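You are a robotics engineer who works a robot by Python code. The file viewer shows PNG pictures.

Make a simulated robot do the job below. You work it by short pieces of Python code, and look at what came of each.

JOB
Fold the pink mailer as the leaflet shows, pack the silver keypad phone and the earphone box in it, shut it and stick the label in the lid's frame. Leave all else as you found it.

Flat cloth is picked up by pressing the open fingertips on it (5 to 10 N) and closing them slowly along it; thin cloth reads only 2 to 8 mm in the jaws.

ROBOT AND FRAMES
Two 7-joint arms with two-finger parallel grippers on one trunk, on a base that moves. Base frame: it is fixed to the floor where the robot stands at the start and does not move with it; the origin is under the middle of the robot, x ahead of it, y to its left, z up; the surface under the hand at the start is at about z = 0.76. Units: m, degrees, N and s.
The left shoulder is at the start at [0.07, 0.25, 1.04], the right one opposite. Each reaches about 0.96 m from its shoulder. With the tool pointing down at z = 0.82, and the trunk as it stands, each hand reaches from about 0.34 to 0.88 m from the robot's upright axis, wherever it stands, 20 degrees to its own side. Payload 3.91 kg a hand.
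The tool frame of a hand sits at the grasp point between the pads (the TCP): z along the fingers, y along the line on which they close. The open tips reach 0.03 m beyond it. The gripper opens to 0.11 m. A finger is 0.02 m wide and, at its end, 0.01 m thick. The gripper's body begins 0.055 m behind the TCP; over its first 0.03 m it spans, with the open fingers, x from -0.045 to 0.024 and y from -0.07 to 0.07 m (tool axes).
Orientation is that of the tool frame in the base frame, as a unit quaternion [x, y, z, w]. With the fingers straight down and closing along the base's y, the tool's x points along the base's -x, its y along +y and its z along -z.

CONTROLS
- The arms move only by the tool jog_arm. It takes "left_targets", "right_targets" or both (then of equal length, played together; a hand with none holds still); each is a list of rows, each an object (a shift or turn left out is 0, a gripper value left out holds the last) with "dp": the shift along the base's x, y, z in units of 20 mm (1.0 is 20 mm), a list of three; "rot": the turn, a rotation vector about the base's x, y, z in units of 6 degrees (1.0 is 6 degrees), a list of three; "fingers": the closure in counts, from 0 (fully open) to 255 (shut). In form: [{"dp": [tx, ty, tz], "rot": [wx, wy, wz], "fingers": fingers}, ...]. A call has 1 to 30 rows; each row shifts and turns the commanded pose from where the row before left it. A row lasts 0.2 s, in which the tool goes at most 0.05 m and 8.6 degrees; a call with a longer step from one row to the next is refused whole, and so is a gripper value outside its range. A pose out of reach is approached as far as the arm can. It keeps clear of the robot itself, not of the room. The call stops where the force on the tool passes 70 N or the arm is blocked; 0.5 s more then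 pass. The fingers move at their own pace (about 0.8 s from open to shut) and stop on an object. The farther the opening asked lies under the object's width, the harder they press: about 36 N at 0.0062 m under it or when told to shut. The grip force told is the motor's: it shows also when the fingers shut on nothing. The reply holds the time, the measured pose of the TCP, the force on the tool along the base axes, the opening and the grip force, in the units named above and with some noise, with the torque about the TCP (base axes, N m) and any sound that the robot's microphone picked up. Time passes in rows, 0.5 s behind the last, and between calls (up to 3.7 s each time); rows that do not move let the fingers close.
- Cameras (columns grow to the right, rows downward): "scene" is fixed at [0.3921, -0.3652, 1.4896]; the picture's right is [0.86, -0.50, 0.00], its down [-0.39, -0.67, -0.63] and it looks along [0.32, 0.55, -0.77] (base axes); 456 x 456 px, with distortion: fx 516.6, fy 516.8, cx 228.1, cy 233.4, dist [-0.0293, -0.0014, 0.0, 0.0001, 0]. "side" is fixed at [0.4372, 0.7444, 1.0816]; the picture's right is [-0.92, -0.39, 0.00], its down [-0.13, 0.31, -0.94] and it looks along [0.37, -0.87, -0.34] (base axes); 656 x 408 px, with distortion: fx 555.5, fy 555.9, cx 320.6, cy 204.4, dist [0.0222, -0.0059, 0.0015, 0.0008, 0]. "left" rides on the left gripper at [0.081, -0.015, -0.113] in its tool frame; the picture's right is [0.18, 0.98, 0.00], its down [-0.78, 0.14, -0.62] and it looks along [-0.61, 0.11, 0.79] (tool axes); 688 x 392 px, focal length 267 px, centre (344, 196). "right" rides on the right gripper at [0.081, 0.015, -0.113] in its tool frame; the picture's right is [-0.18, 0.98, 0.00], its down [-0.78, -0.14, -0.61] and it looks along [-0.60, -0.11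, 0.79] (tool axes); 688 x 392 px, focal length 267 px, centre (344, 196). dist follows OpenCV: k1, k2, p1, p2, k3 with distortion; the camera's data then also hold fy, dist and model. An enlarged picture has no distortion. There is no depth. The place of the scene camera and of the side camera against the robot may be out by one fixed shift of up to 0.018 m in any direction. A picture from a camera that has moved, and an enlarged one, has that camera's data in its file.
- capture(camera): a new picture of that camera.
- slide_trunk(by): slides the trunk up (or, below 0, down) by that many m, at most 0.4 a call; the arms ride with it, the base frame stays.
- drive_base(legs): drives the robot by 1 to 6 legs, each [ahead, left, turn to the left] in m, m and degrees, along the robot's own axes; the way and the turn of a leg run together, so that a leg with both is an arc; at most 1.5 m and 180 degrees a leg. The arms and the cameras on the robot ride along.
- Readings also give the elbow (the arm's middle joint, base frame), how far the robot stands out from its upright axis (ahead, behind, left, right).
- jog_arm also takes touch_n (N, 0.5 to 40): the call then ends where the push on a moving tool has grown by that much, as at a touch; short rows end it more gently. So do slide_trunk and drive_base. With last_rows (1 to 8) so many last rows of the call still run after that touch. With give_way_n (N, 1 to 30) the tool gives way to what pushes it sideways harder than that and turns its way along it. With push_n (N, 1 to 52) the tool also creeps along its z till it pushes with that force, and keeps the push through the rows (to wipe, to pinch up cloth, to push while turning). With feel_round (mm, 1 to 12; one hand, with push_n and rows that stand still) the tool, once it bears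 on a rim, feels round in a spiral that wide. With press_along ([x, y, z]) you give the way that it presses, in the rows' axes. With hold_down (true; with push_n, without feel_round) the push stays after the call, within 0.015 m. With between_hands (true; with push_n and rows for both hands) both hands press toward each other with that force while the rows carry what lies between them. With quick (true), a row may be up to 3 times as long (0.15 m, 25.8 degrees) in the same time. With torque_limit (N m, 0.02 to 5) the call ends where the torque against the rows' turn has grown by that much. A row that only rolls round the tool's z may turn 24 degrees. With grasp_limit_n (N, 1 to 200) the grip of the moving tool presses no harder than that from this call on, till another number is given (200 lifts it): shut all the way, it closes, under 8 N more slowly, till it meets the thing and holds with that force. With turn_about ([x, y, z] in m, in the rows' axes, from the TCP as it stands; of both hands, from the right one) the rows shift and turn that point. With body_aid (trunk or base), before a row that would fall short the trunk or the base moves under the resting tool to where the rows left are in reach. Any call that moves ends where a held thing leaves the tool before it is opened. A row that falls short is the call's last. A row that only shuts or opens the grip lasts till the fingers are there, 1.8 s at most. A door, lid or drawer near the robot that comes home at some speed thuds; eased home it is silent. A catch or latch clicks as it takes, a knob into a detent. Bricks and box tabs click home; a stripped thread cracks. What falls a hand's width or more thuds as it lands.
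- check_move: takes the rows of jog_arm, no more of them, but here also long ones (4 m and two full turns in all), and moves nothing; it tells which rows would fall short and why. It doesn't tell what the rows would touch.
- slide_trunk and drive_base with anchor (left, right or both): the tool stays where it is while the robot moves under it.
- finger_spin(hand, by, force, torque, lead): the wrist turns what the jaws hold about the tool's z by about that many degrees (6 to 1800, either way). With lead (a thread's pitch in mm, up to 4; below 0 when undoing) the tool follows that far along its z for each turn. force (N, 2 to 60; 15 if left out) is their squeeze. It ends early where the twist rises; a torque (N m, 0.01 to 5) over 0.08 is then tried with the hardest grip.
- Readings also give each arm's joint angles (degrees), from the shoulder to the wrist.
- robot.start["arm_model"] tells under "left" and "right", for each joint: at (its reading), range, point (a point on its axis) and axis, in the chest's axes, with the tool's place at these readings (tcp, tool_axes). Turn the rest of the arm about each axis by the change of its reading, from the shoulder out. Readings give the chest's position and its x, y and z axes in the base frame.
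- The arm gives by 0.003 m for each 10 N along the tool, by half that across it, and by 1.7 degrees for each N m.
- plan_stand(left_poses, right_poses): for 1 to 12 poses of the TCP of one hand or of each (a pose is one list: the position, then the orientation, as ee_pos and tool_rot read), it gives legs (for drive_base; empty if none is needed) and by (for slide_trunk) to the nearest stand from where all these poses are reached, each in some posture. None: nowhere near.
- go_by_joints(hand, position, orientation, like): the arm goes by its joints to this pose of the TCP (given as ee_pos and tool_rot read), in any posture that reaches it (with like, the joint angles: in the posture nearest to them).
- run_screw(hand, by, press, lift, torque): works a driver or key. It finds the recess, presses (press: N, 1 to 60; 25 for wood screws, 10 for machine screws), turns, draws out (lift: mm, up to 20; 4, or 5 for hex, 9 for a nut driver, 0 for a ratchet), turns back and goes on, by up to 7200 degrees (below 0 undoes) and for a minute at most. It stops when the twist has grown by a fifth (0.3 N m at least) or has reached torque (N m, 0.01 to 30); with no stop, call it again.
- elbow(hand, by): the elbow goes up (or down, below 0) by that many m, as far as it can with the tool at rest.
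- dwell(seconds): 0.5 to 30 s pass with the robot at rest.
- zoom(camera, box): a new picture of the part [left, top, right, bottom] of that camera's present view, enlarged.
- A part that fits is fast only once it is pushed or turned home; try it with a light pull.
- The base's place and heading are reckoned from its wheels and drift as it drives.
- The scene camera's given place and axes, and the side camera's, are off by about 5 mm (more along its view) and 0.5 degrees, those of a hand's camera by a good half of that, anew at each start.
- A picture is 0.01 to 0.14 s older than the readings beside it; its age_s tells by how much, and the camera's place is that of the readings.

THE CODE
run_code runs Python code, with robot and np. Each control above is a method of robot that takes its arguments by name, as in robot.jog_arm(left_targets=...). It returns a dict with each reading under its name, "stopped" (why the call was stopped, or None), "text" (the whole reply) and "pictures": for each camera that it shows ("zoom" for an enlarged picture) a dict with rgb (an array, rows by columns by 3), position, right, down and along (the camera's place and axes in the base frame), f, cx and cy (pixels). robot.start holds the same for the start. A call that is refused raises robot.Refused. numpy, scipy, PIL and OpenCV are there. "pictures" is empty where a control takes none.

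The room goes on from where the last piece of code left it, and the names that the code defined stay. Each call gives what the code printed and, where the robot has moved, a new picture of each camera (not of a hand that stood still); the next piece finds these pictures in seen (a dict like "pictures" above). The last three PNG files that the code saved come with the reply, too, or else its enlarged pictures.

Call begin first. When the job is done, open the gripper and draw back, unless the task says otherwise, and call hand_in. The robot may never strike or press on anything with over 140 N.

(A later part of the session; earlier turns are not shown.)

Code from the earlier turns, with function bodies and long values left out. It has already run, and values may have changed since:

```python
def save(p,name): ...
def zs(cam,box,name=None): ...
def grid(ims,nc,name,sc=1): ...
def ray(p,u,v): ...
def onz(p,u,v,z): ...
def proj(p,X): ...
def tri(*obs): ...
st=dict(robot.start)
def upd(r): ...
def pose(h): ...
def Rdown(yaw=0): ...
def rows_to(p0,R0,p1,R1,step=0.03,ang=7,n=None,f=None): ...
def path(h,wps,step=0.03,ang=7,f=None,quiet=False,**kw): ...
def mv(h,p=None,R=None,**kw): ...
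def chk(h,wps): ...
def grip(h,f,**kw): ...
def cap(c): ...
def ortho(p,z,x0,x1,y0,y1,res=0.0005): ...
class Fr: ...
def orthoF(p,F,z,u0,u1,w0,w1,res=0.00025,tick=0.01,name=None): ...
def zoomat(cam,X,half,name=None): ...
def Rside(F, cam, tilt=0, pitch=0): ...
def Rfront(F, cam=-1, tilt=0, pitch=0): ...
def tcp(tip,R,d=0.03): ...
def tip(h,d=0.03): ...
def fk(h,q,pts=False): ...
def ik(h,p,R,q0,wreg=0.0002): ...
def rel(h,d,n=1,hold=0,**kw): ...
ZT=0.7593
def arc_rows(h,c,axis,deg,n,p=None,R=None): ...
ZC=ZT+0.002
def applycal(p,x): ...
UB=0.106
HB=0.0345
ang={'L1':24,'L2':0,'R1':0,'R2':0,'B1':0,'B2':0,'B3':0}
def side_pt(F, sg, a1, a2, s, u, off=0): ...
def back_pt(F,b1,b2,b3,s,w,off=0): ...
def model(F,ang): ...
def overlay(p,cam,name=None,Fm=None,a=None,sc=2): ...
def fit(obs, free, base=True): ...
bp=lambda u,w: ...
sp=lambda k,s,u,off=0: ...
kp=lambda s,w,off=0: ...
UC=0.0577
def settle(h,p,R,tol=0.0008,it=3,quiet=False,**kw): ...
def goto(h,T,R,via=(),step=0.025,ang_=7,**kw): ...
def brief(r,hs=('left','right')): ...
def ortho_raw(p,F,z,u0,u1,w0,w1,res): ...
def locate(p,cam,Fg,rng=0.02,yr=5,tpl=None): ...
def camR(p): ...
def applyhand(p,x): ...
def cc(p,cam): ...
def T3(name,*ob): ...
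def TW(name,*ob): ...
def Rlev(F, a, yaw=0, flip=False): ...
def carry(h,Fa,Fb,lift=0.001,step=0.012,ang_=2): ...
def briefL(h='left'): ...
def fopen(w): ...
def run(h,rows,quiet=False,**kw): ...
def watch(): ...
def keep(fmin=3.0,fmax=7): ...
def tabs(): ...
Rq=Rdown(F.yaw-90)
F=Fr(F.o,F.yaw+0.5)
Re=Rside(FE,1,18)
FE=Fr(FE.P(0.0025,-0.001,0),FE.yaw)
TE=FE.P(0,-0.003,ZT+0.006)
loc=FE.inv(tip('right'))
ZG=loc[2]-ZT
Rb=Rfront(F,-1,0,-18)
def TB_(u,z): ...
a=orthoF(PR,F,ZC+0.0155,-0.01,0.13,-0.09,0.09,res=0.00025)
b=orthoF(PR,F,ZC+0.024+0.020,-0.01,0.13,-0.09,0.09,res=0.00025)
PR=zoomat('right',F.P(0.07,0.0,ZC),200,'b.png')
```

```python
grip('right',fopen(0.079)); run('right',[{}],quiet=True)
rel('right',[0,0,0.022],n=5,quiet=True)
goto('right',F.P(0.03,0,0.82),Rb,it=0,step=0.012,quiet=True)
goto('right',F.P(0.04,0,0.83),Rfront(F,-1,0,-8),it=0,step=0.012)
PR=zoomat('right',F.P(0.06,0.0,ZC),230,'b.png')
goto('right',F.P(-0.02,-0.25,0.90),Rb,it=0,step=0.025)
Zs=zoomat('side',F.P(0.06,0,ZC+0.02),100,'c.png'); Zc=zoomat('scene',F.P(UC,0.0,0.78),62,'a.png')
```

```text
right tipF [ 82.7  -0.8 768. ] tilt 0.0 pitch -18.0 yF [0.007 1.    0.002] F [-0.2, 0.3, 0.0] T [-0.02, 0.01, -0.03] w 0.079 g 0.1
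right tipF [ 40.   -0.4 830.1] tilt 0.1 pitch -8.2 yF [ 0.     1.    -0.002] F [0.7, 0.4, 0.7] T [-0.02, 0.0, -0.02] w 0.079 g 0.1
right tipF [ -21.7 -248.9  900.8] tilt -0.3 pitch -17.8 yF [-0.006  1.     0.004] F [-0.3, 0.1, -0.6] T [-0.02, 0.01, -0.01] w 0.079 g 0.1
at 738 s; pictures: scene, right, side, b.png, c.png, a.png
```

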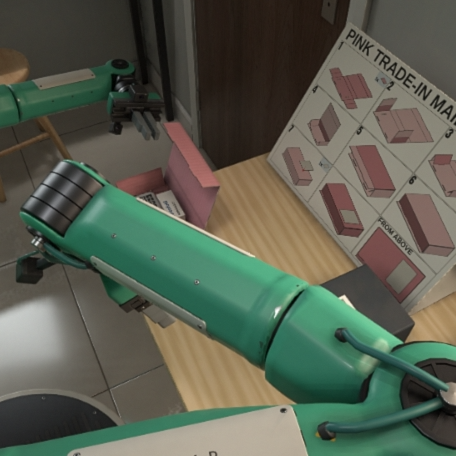

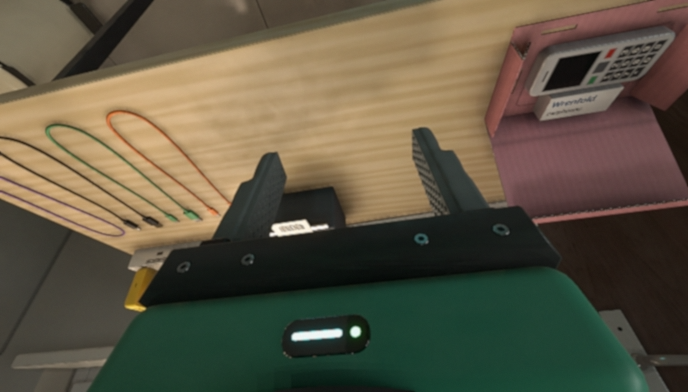

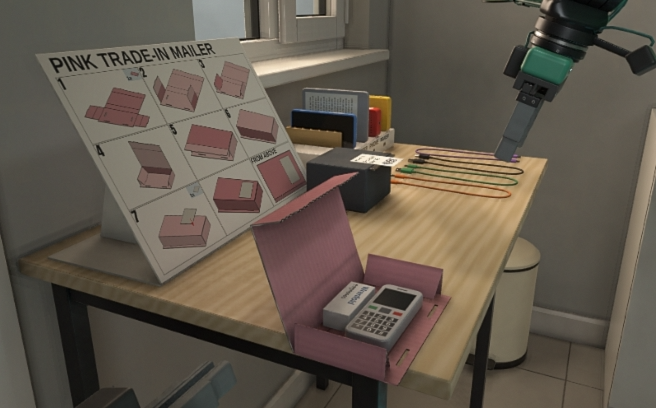

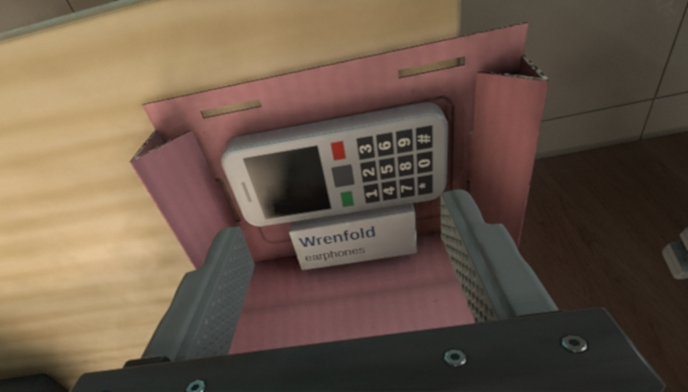

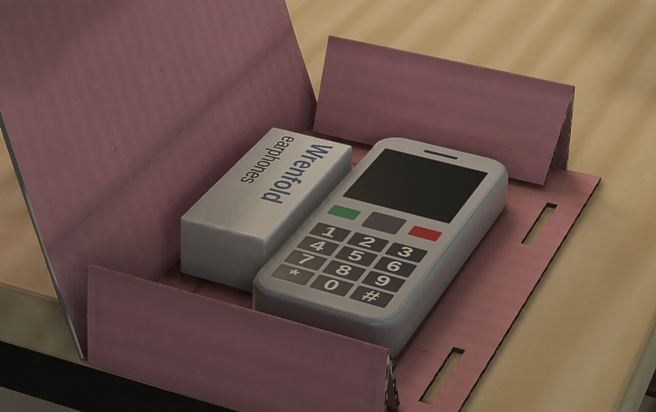

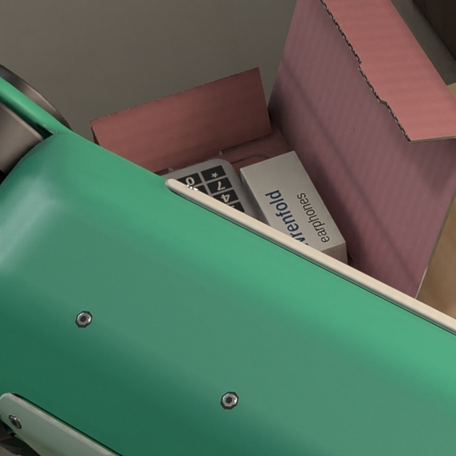

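```python
mv('right',[0.52,-0.38,0.98],Rdown(0),quiet=True)
Zs=zoomat('side',F.P(0.08,0.0,ZC+0.06),170); Zc=zoomat('scene',F.P(0.07,0.0,0.81),85)
F=Fr(F.o,F.yaw-0.3)
Fv=Fr(F.P(0.0015,0.003,0),F.yaw)
grid([overlay(Zs,'side',None,Fv,sc=1),overlay(Zc,'scene',None,Fv,sc=1)],2,'c.png')
SL=HB+0.062
R=Rlev(F,71,flip=True); P=back_pt(F,71,0,90,SL,0.088,-0.001)
grip('left',fopen(0.026),quiet=True)
goto('left',P+0.07*F.W,R,it=0,quiet=True)
goto('left',P+0.015*F.W,R,quiet=True); briefL()
zoomat('left',P,170,'a.png'); zoomat('scene',P,45,'b.png');
```

```text
left tipF [138.4 104.3  91.5] z [-0.001 -1.    -0.006] a 71.1 F [0.2, -0.5, 0.2] T [-0.01, 0.0, 0.01] w 0.0262 g 0.1 [26.5, 43.7, -22.0, 72.9, 137.5, -91.7, -72.2] [0.3267, 0.5716, 0.8758]
at 746 s; pictures: scene, right, left, side, c.png, a.png, b.png
```

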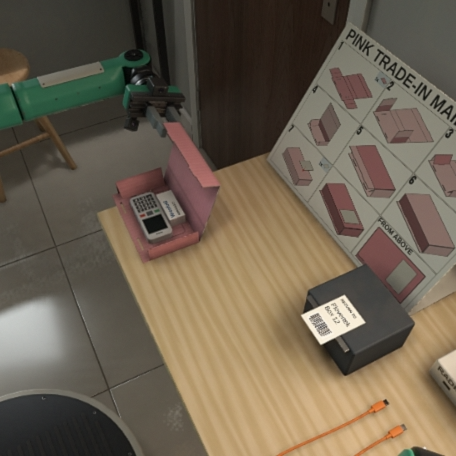

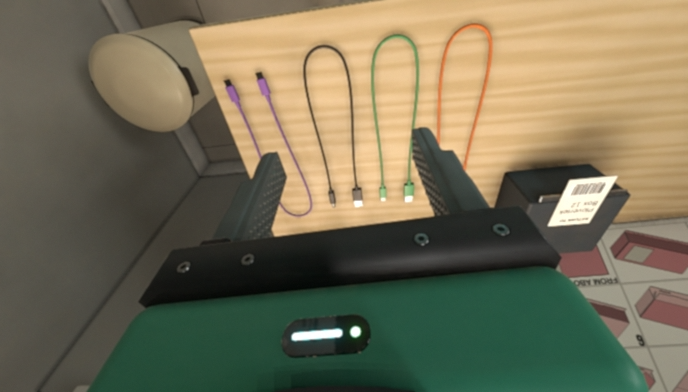

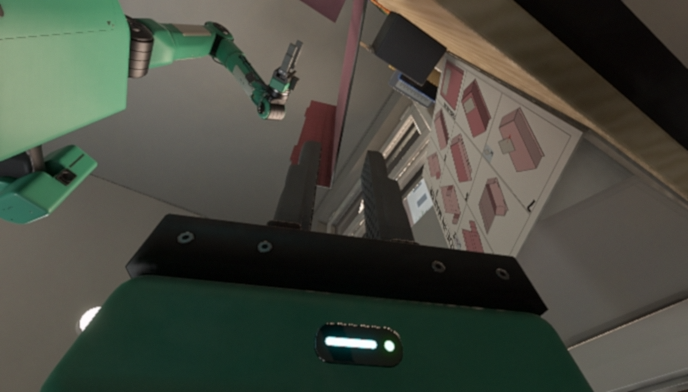

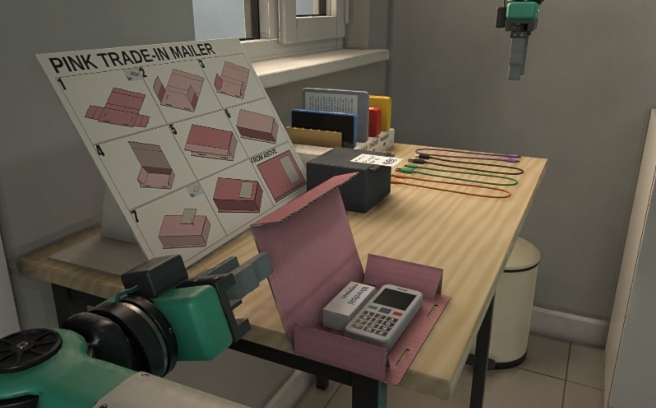

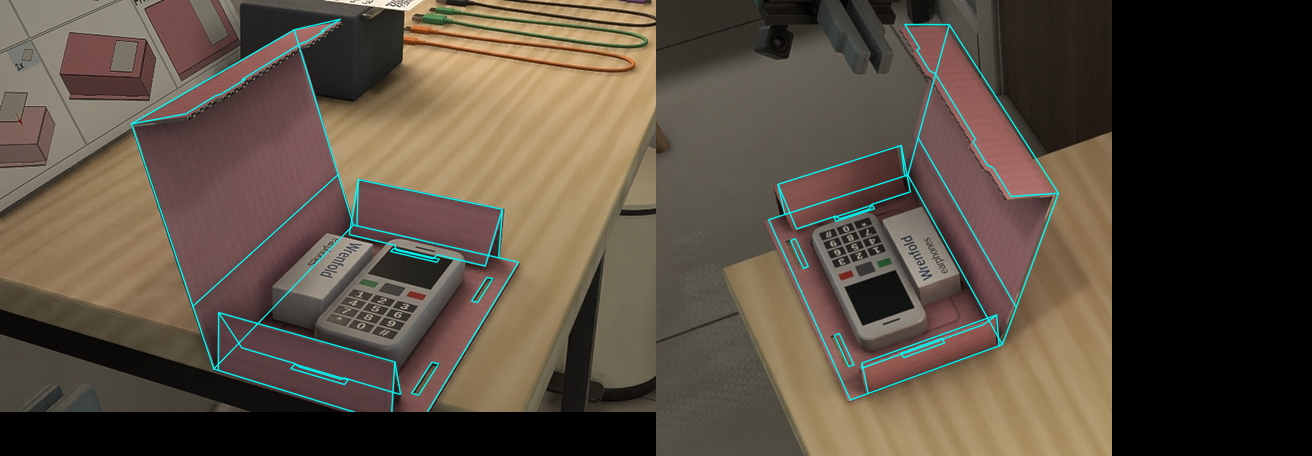

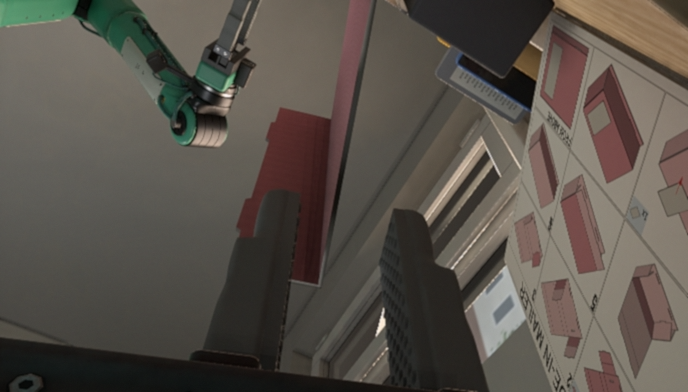

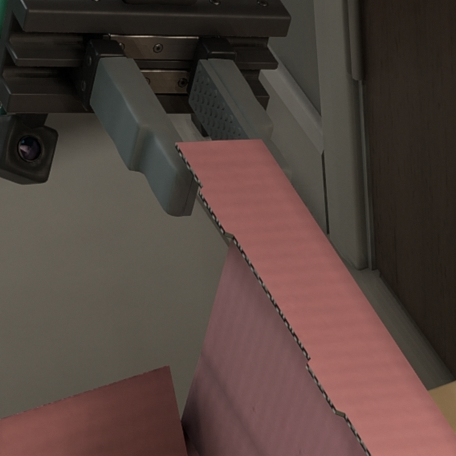

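```python
al=cc(zoomat('left',P,170),'left')
def onw(p,u,v,w):
    o_,d=ray(p,u,v); t=(w-F.inv(o_)[1])/(d@F.W); return F.inv(o_+t*d)-[0,0,ZC]
x1=onw(al,320,286,0.088); x2=onw(al,371,5,0.088)
aL=np.degrees(np.arctan2(x1[2]-x2[2],x1[0]-x2[0])); print(x1,x2,aL)
zz=P[2]-ZC; uu=x2[0]+(zz-x2[2])*(x1[0]-x2[0])/(x1[2]-x2[2]); print(uu,F.inv(P))
R=Rlev(F,aL,flip=True); P=F.P(uu,0.088,ZC+zz)
goto('left',P+0.012*F.W,R,quiet=True)
r=mv('left',tcp(P-0.024*F.W,R),R,step=0.004,touch_n=3,quiet=True); settle('left',tcp(P-0.024*F.W,R),R,quiet=True); briefL()
zoomat('left',P,170,'a.png');
```

```text
[0.1482 0.088  0.1231] [0.1189 0.088  0.0369] 71.22426816827172
0.13722374633312387 [0.1384 0.088  0.8522]
left tipF [135.1  64.9  92.2] z [-0.001 -1.    -0.001] a 71.3 F [0.0, -0.2, -0.2] T [0.0, 0.0, 0.01] w 0.0262 g 0.1 [24.7, 42.0, -22.0, 78.0, 136.0, -87.4, -70.6] [0.322, 0.5616, 0.8643]
at 751 s; pictures: scene, left, side, a.png
```

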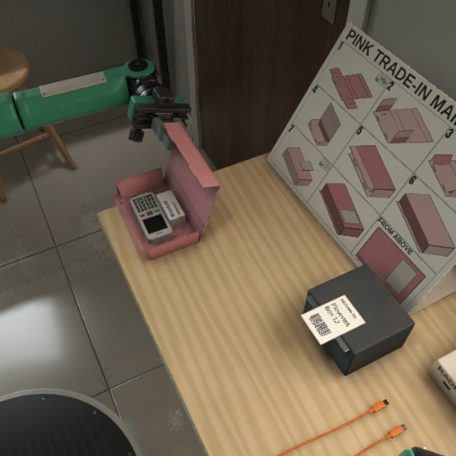

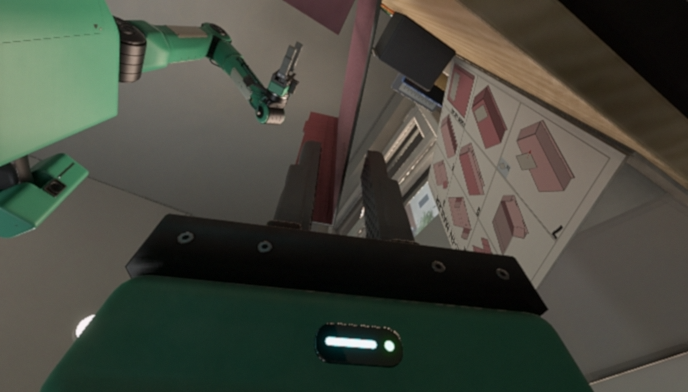

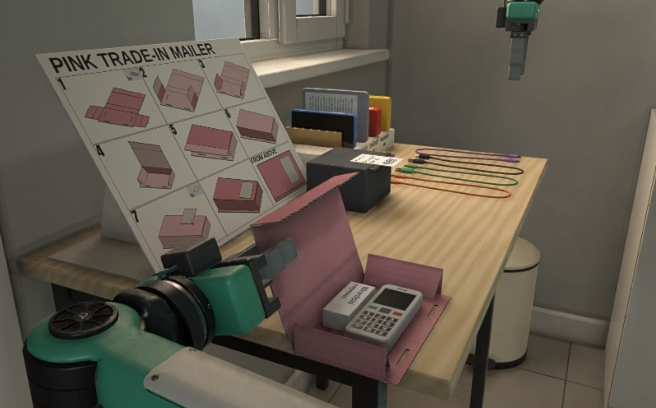

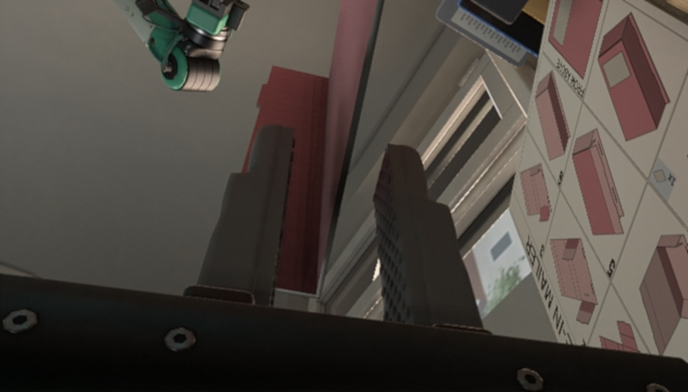

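```python
import inspect
print(F.o,F.yaw, F.inv(tip('left')))
ps=cap('side'); overlay(ps,'side','a.png')
ps=cap('scene'); overlay(ps,'scene','b.png')
ps=cap('left'); overlay(ps,'left','c.png')
print(st['text'] if 'text' in st else list(st.keys()))
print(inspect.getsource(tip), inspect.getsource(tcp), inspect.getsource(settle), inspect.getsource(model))
```

```text
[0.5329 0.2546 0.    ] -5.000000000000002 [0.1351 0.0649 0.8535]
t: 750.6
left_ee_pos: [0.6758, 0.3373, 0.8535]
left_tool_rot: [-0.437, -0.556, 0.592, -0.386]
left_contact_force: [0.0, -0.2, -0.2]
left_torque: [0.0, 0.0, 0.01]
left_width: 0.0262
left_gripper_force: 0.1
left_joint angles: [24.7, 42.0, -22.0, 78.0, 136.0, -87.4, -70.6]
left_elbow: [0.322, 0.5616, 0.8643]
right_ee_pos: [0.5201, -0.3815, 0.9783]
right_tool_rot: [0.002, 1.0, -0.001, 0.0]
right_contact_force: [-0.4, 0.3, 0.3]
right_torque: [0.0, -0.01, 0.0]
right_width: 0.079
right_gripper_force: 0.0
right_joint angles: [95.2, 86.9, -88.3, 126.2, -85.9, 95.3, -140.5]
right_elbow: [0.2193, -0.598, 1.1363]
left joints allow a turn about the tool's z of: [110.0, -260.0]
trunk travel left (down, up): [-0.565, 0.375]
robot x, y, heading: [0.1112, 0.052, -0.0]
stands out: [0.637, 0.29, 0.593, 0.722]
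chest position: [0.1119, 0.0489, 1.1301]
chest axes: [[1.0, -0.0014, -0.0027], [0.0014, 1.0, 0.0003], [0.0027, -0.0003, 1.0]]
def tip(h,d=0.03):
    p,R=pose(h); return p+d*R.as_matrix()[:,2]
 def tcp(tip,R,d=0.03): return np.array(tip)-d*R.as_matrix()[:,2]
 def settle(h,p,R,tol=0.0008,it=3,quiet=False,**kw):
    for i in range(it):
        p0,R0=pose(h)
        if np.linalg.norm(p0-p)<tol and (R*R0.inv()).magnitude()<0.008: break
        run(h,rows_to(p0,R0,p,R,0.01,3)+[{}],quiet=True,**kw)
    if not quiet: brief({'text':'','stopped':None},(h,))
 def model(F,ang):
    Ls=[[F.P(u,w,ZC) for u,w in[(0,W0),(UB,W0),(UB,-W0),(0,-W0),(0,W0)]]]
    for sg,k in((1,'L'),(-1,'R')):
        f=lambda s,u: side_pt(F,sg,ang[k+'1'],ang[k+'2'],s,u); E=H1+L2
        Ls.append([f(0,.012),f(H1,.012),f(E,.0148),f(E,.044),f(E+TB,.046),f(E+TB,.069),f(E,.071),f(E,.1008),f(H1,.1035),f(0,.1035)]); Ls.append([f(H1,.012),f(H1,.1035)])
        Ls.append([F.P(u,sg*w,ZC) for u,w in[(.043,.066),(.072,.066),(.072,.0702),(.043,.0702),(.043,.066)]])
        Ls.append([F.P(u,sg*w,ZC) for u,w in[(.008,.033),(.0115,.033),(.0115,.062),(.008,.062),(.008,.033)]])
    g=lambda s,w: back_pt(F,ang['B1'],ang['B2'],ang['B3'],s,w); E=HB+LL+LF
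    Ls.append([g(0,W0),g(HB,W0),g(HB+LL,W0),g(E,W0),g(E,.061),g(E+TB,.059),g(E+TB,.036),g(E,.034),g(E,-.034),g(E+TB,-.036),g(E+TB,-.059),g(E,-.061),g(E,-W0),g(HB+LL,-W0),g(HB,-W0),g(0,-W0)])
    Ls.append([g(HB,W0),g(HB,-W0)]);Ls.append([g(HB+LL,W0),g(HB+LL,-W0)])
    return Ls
at 751 s; pictures: a.png, b.png, c.png
```

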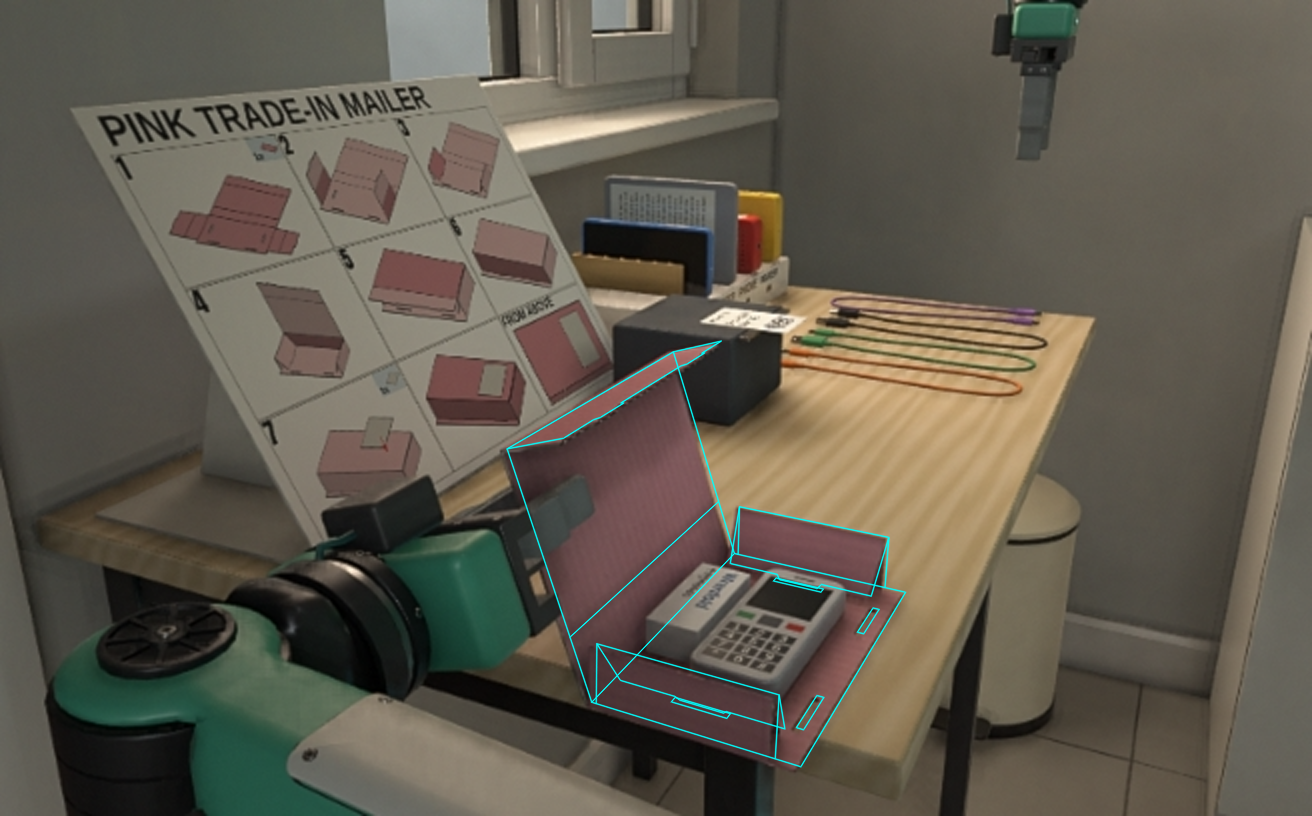

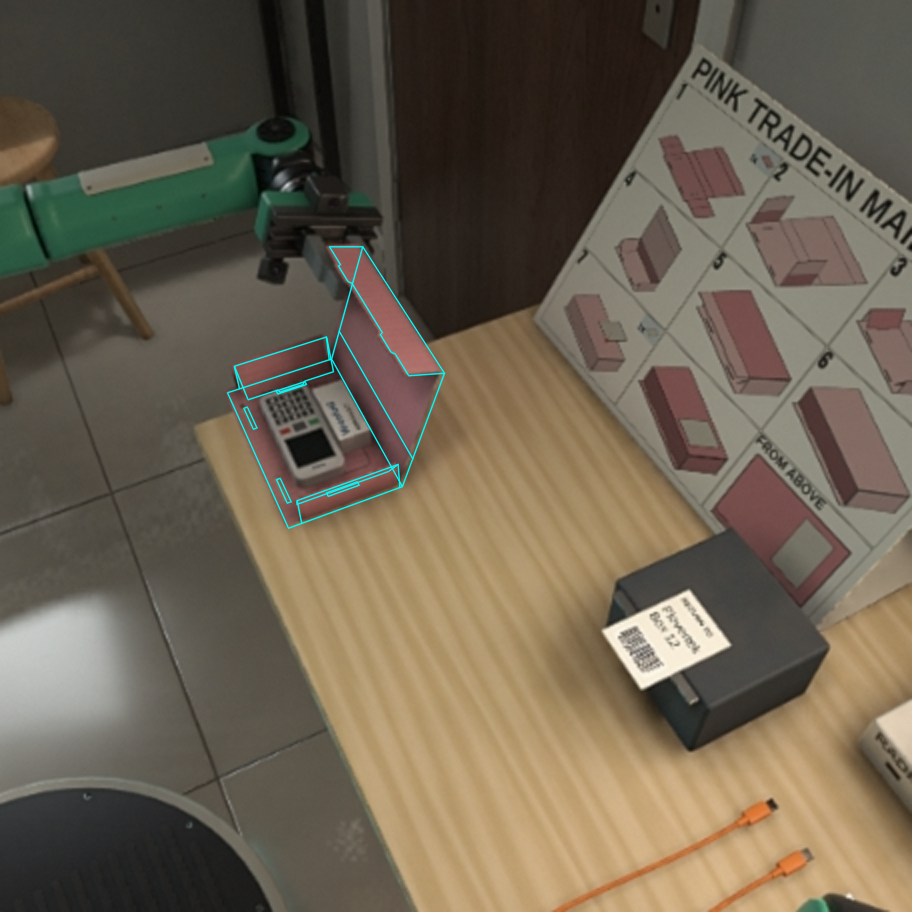

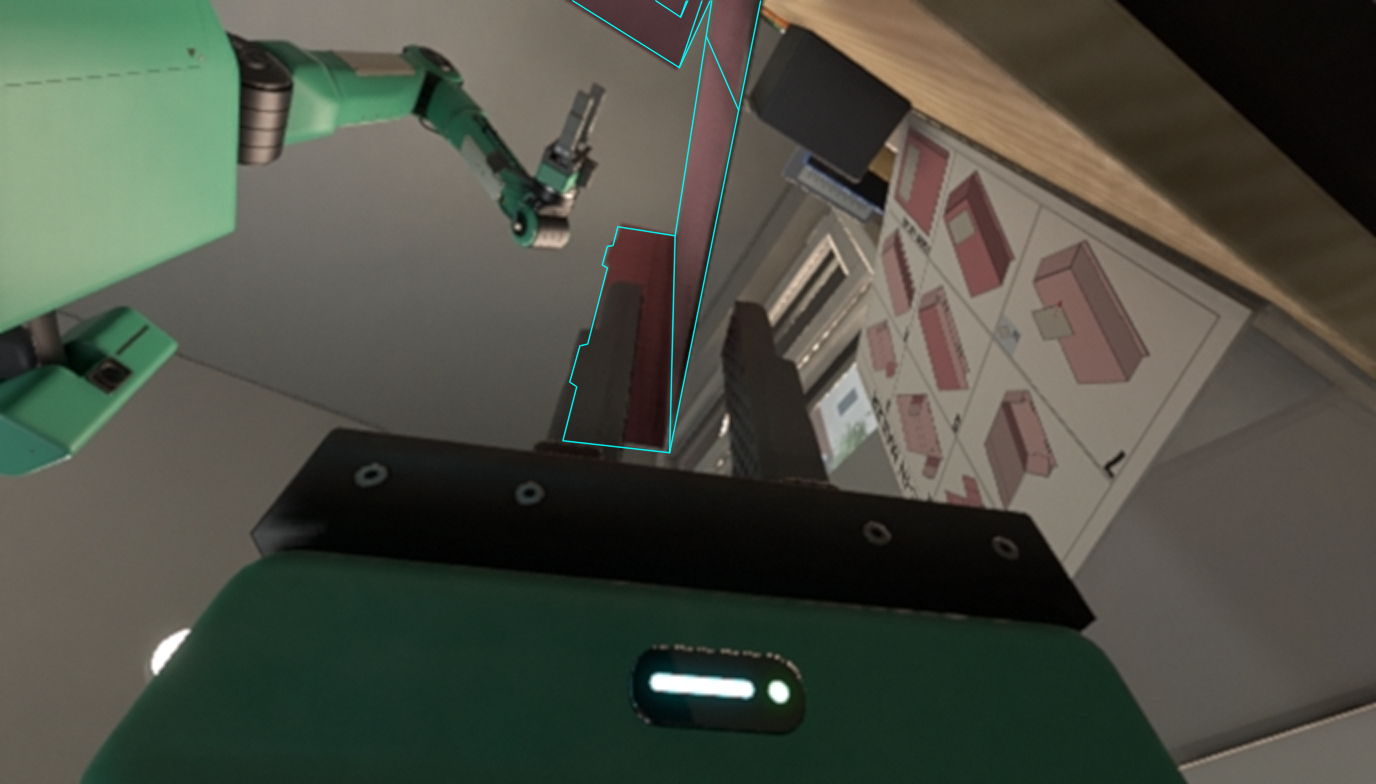

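```python
grip('left',255,grasp_limit_n=30)
r=run('left',[{},{},{}])
print(F.inv(tip('left')))
c1=F.P(UB,0,ZC)
rows=arc_rows('left',c1,-F.W,10,4)+[{},{},{}]
r=run('left',rows)
rows=arc_rows('left',c1,-F.W,9,4)+[{},{},{}]
r=run('left',rows)
ang['B1']=90
print(F.inv(tip('left')))
ps=cap('side'); overlay(ps,'side','a.png')
```

```text
left tipF [135.3  64.7 853.7] tilt 89.9 pitch -0.2 yF [ 0.947  0.003 -0.321] F [-0.1, -0.6, 1.5] T [0.0, 0.04, 0.06] w 0.001 g 36.0
left tipF [135.4  64.8 853.6] tilt 89.9 pitch -0.1 yF [ 0.946  0.001 -0.323] F [0.6, 0.6, 3.0] T [-0.05, 0.02, 0.05] w 0.001 g 35.6
[0.1354 0.0648 0.8536]
left tipF [118.8  64.8 857.1] tilt 89.9 pitch -0.2 yF [ 0.987  0.004 -0.159] F [0.4, -0.2, -0.6] T [0.08, 0.06, -0.01] w 0.001 g 36.1
left tipF [103.5  63.3 858. ] tilt 89.9 pitch -0.2 yF [ 1.     0.003 -0.   ] F [-0.9, -0.4, -0.2] T [0.06, 0.11, 0.04] w 0.001 g 35.5
[0.1035 0.0633 0.858 ]
at 755 s; pictures: scene, left, side, a.png
```

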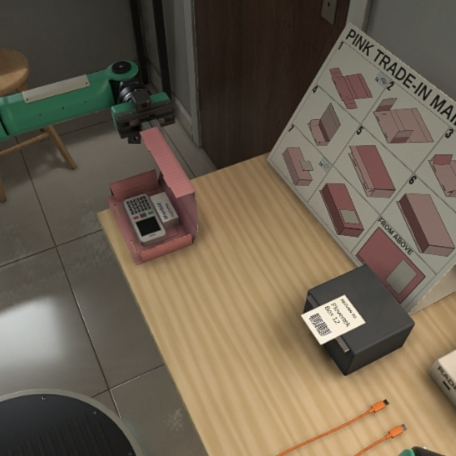

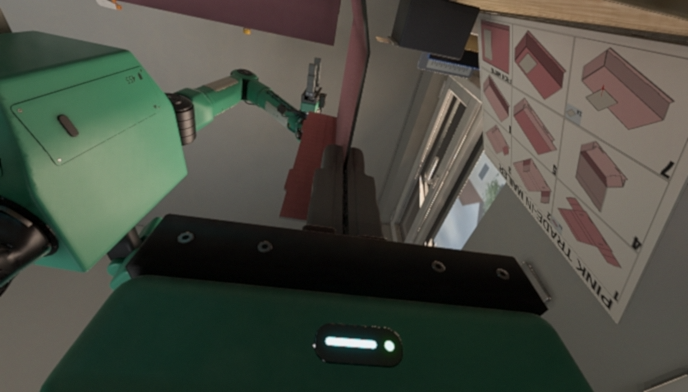

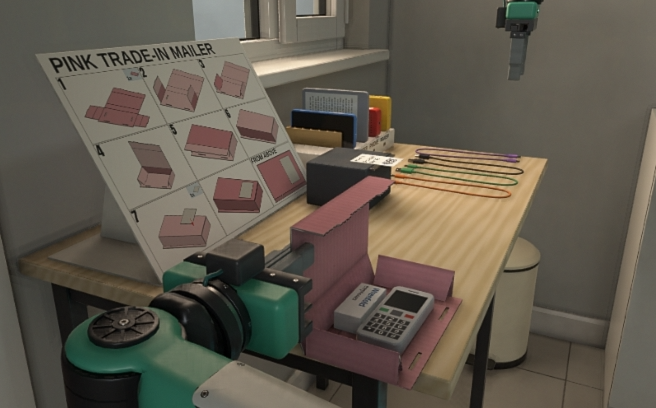

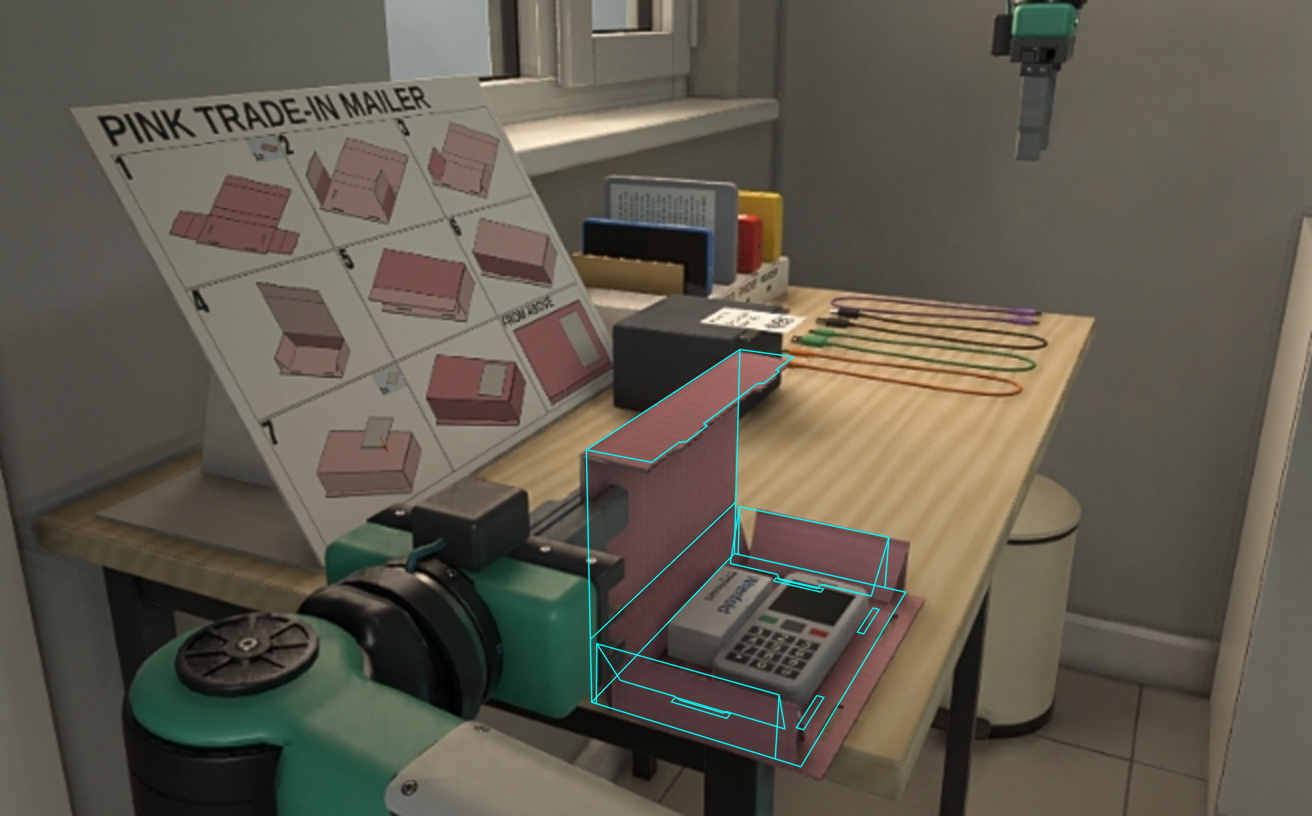

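```python
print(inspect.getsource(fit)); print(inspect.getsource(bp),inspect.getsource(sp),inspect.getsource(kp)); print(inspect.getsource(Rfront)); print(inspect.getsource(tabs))
Fn=Fr(F.P(-0.010,0,0)[:2],F.yaw)
an=dict(ang); an.update(B1=73,B2=17,B3=93)
pS=zoomat('side',F.P(0.05,0,ZC+0.04),130); overlay(pS,'side','a.png',Fn,an,sc=2)
pC=zoomat('scene',F.P(0.05,0,ZC+0.04),80); overlay(pC,'scene','b.png',Fn,an,sc=2)
print(pS['rgb'].shape,pC['rgb'].shape)
```

```text
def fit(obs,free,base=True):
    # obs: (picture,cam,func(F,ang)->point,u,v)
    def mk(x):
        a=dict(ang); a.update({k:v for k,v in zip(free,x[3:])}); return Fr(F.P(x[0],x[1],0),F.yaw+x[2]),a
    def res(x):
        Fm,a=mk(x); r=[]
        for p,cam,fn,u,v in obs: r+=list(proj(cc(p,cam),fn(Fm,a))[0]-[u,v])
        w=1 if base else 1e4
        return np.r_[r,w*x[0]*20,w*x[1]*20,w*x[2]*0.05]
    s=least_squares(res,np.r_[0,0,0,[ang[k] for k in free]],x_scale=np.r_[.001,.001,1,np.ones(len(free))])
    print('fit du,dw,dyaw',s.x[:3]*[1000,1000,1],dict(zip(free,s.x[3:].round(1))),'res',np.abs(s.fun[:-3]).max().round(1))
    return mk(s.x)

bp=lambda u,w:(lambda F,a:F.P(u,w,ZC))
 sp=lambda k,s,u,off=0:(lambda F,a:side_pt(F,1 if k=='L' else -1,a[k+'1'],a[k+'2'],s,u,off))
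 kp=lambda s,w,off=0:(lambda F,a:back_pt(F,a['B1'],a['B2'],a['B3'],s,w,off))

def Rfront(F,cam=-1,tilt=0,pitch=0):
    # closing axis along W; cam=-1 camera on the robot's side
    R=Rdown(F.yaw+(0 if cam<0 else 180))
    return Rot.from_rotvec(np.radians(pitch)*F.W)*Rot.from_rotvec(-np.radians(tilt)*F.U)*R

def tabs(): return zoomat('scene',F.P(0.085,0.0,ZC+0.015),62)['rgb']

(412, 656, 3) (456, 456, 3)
at 755 s; pictures: a.png, b.png
```

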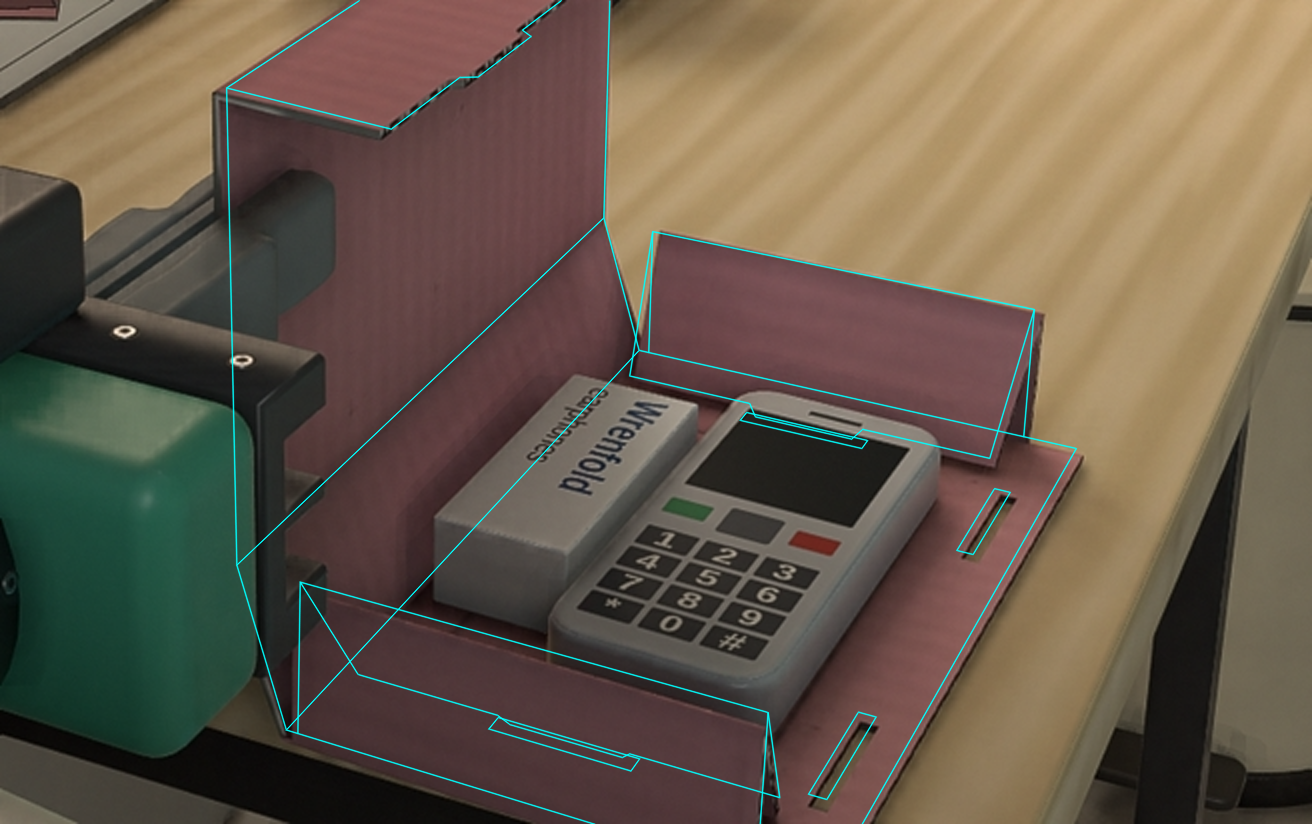

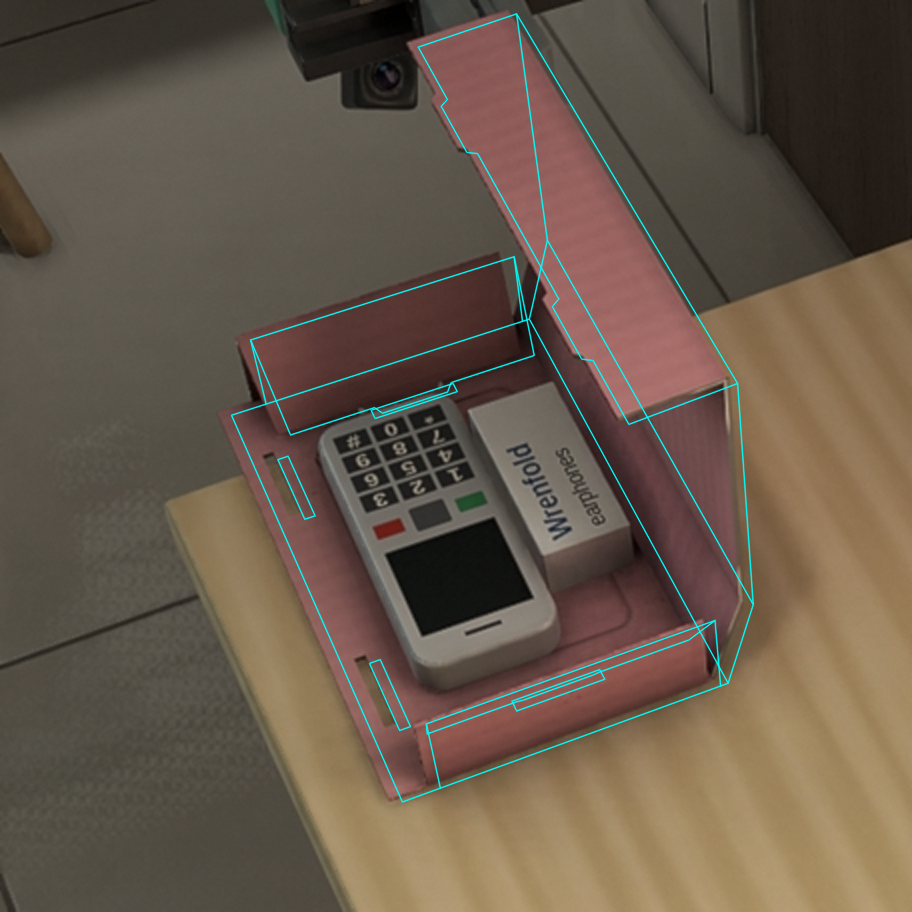

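```python
F=Fr(F.P(-0.0122,-0.001,0)[:2],F.yaw); ang.update(B1=72,B2=18,B3=92)
print(F.o,F.inv(tip('left')))
Rp=Rfront(F,-1,0,-25)
T=F.P(0.0125,-0.008,ZC+0.03)
via=[(np.array([0.50,-0.1,0.95]),Rdown(0)),(F.P(-0.03,-0.05,ZC+0.10),Rp)]
chk('right',[(tcp(t,r),r) for t,r in via]+[(tcp(T,Rp),Rp)])
```

```text
[0.5207 0.2546] [0.1157 0.0643 0.858 ]
every row is in reach
at 755 s; pictures: scene, side
```

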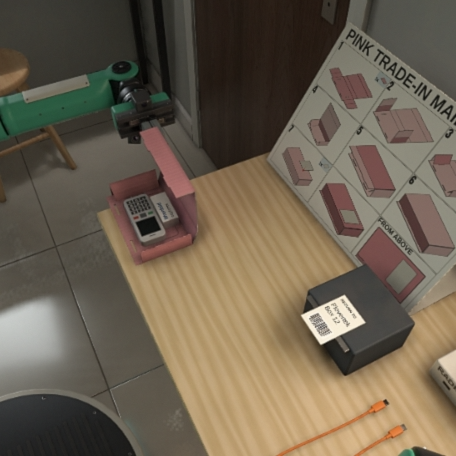

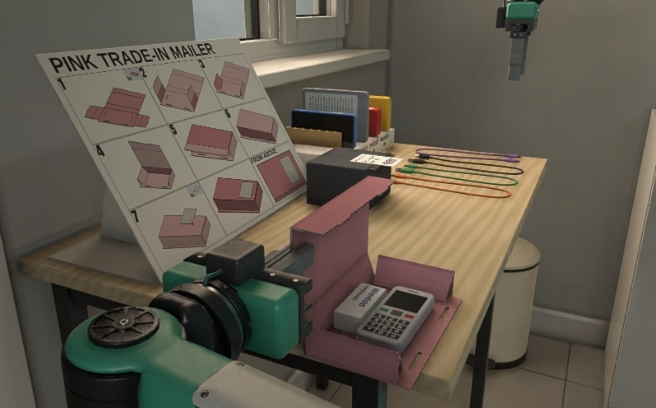

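```python
grip('right',255,grasp_limit_n=10,quiet=True)
goto('right',T,Rp,via=via)
goto('right',F.P(0.0115,-0.008,ZC+0.014),Rp)
pS=zoomat('side',F.P(0.03,0,ZC+0.03),110); overlay(pS,'side','a.png',sc=2)
```

```text
right tipF [ 12.   -8.  791.4] tilt -0.2 pitch -25.2 yF [0.    1.    0.003] F [0.4, 0.7, 0.1] T [0.01, 0.0, -0.01] w 0.0 g 19.0
right tipF [ 11.8  -9.3 775.1] tilt 0.1 pitch -25.0 yF [ 0.001  1.    -0.001] F [-0.3, 0.9, -0.1] T [0.01, 0.03, -0.04] w 0.0 g 18.5
at 770 s; pictures: scene, right, left, side, a.png
```

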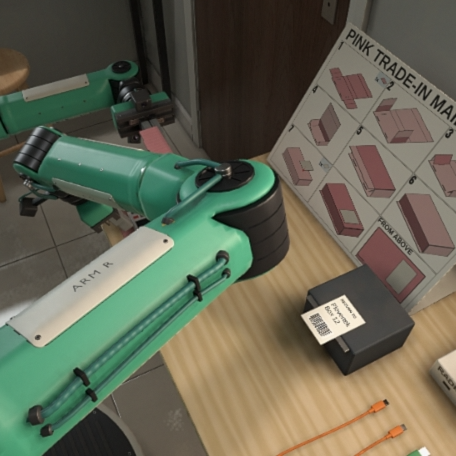

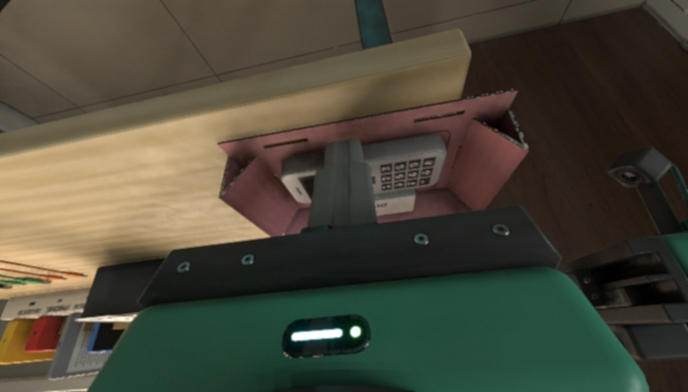

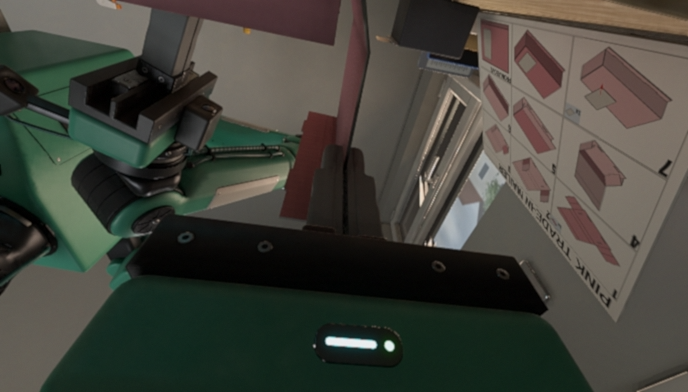

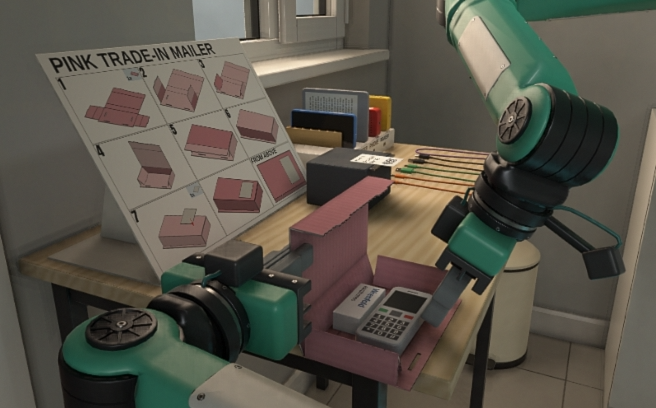

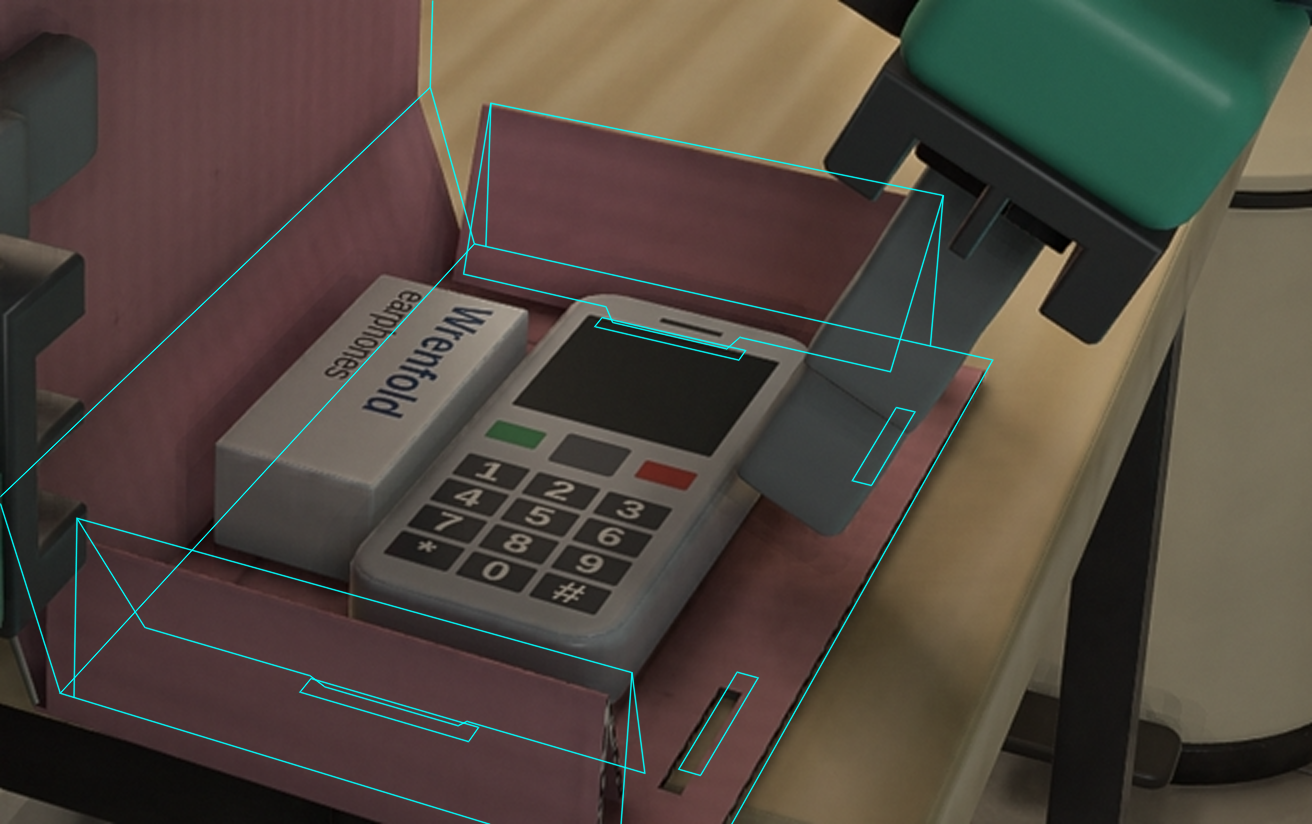

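```python
goto('right',F.P(0.013,-0.008,ZC+0.010),Rp)
r=rel('right',[0,0,-0.010],n=10,touch_n=4)
r=run('right',[{},{},{}])
for i in range(5):
    if st['right_contact_force'][2]<10: rel('right',[0,0,-0.001],hold=3)
pS=zoomat('side',F.P(0.03,0,ZC+0.03),110); overlay(pS,'side','a.png',sc=2)
```

```text
right tipF [ 13.   -8.3 768.3] tilt -0.0 pitch -24.8 yF [0.003 1.    0.001] F [0.8, 0.7, 0.7] T [-0.03, 0.0, 0.02] w 0.0 g 19.1
right tipF [ 13.   -9.  764.7] tilt -0.3 pitch -24.7 yF [-0.002  1.     0.004] F [0.5, -0.2, 0.3] T [0.04, -0.01, 0.02] w 0.0 g 18.9
  >> ["stopped in row 7 (right hand): the force on the tool changed by as much as was asked; the commanded pose now lies on the row's line, as far along as the tool got"]
right tipF [ 13.   -9.  764.7] tilt -0.3 pitch -24.7 yF [-0.002  1.     0.004] F [-0.4, -0.1, 0.7] T [0.01, -0.01, -0.01] w 0.0 g 19.4
right tipF [ 12.4  -9.2 764.6] tilt 0.3 pitch -24.5 yF [ 0.002  1.    -0.005] F [-0.3, -1.1, 3.1] T [-0.05, -0.03, 0.03] w 0.0 g 19.1
right tipF [ 12.4  -9.2 764.4] tilt 0.3 pitch -24.5 yF [ 0.002  1.    -0.005] F [-0.3, -0.5, 4.8] T [-0.03, -0.01, 0.0] w 0.0 g 19.1
right tipF [ 12.4  -9.2 764.4] tilt 0.3 pitch -24.5 yF [ 0.002  1.    -0.005] F [-0.9, -0.8, 7.8] T [-0.04, -0.07, 0.01] w 0.0 g 19.6
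right tipF [ 12.4  -9.3 765.2] tilt 0.5 pitch -24.9 yF [ 0.004  1.    -0.006] F [0.6, -1.9, 10.3] T [-0.1, -0.12, 0.01] w 0.0 g 19.0
at 779 s; pictures: scene, right, left, side, a.png
```

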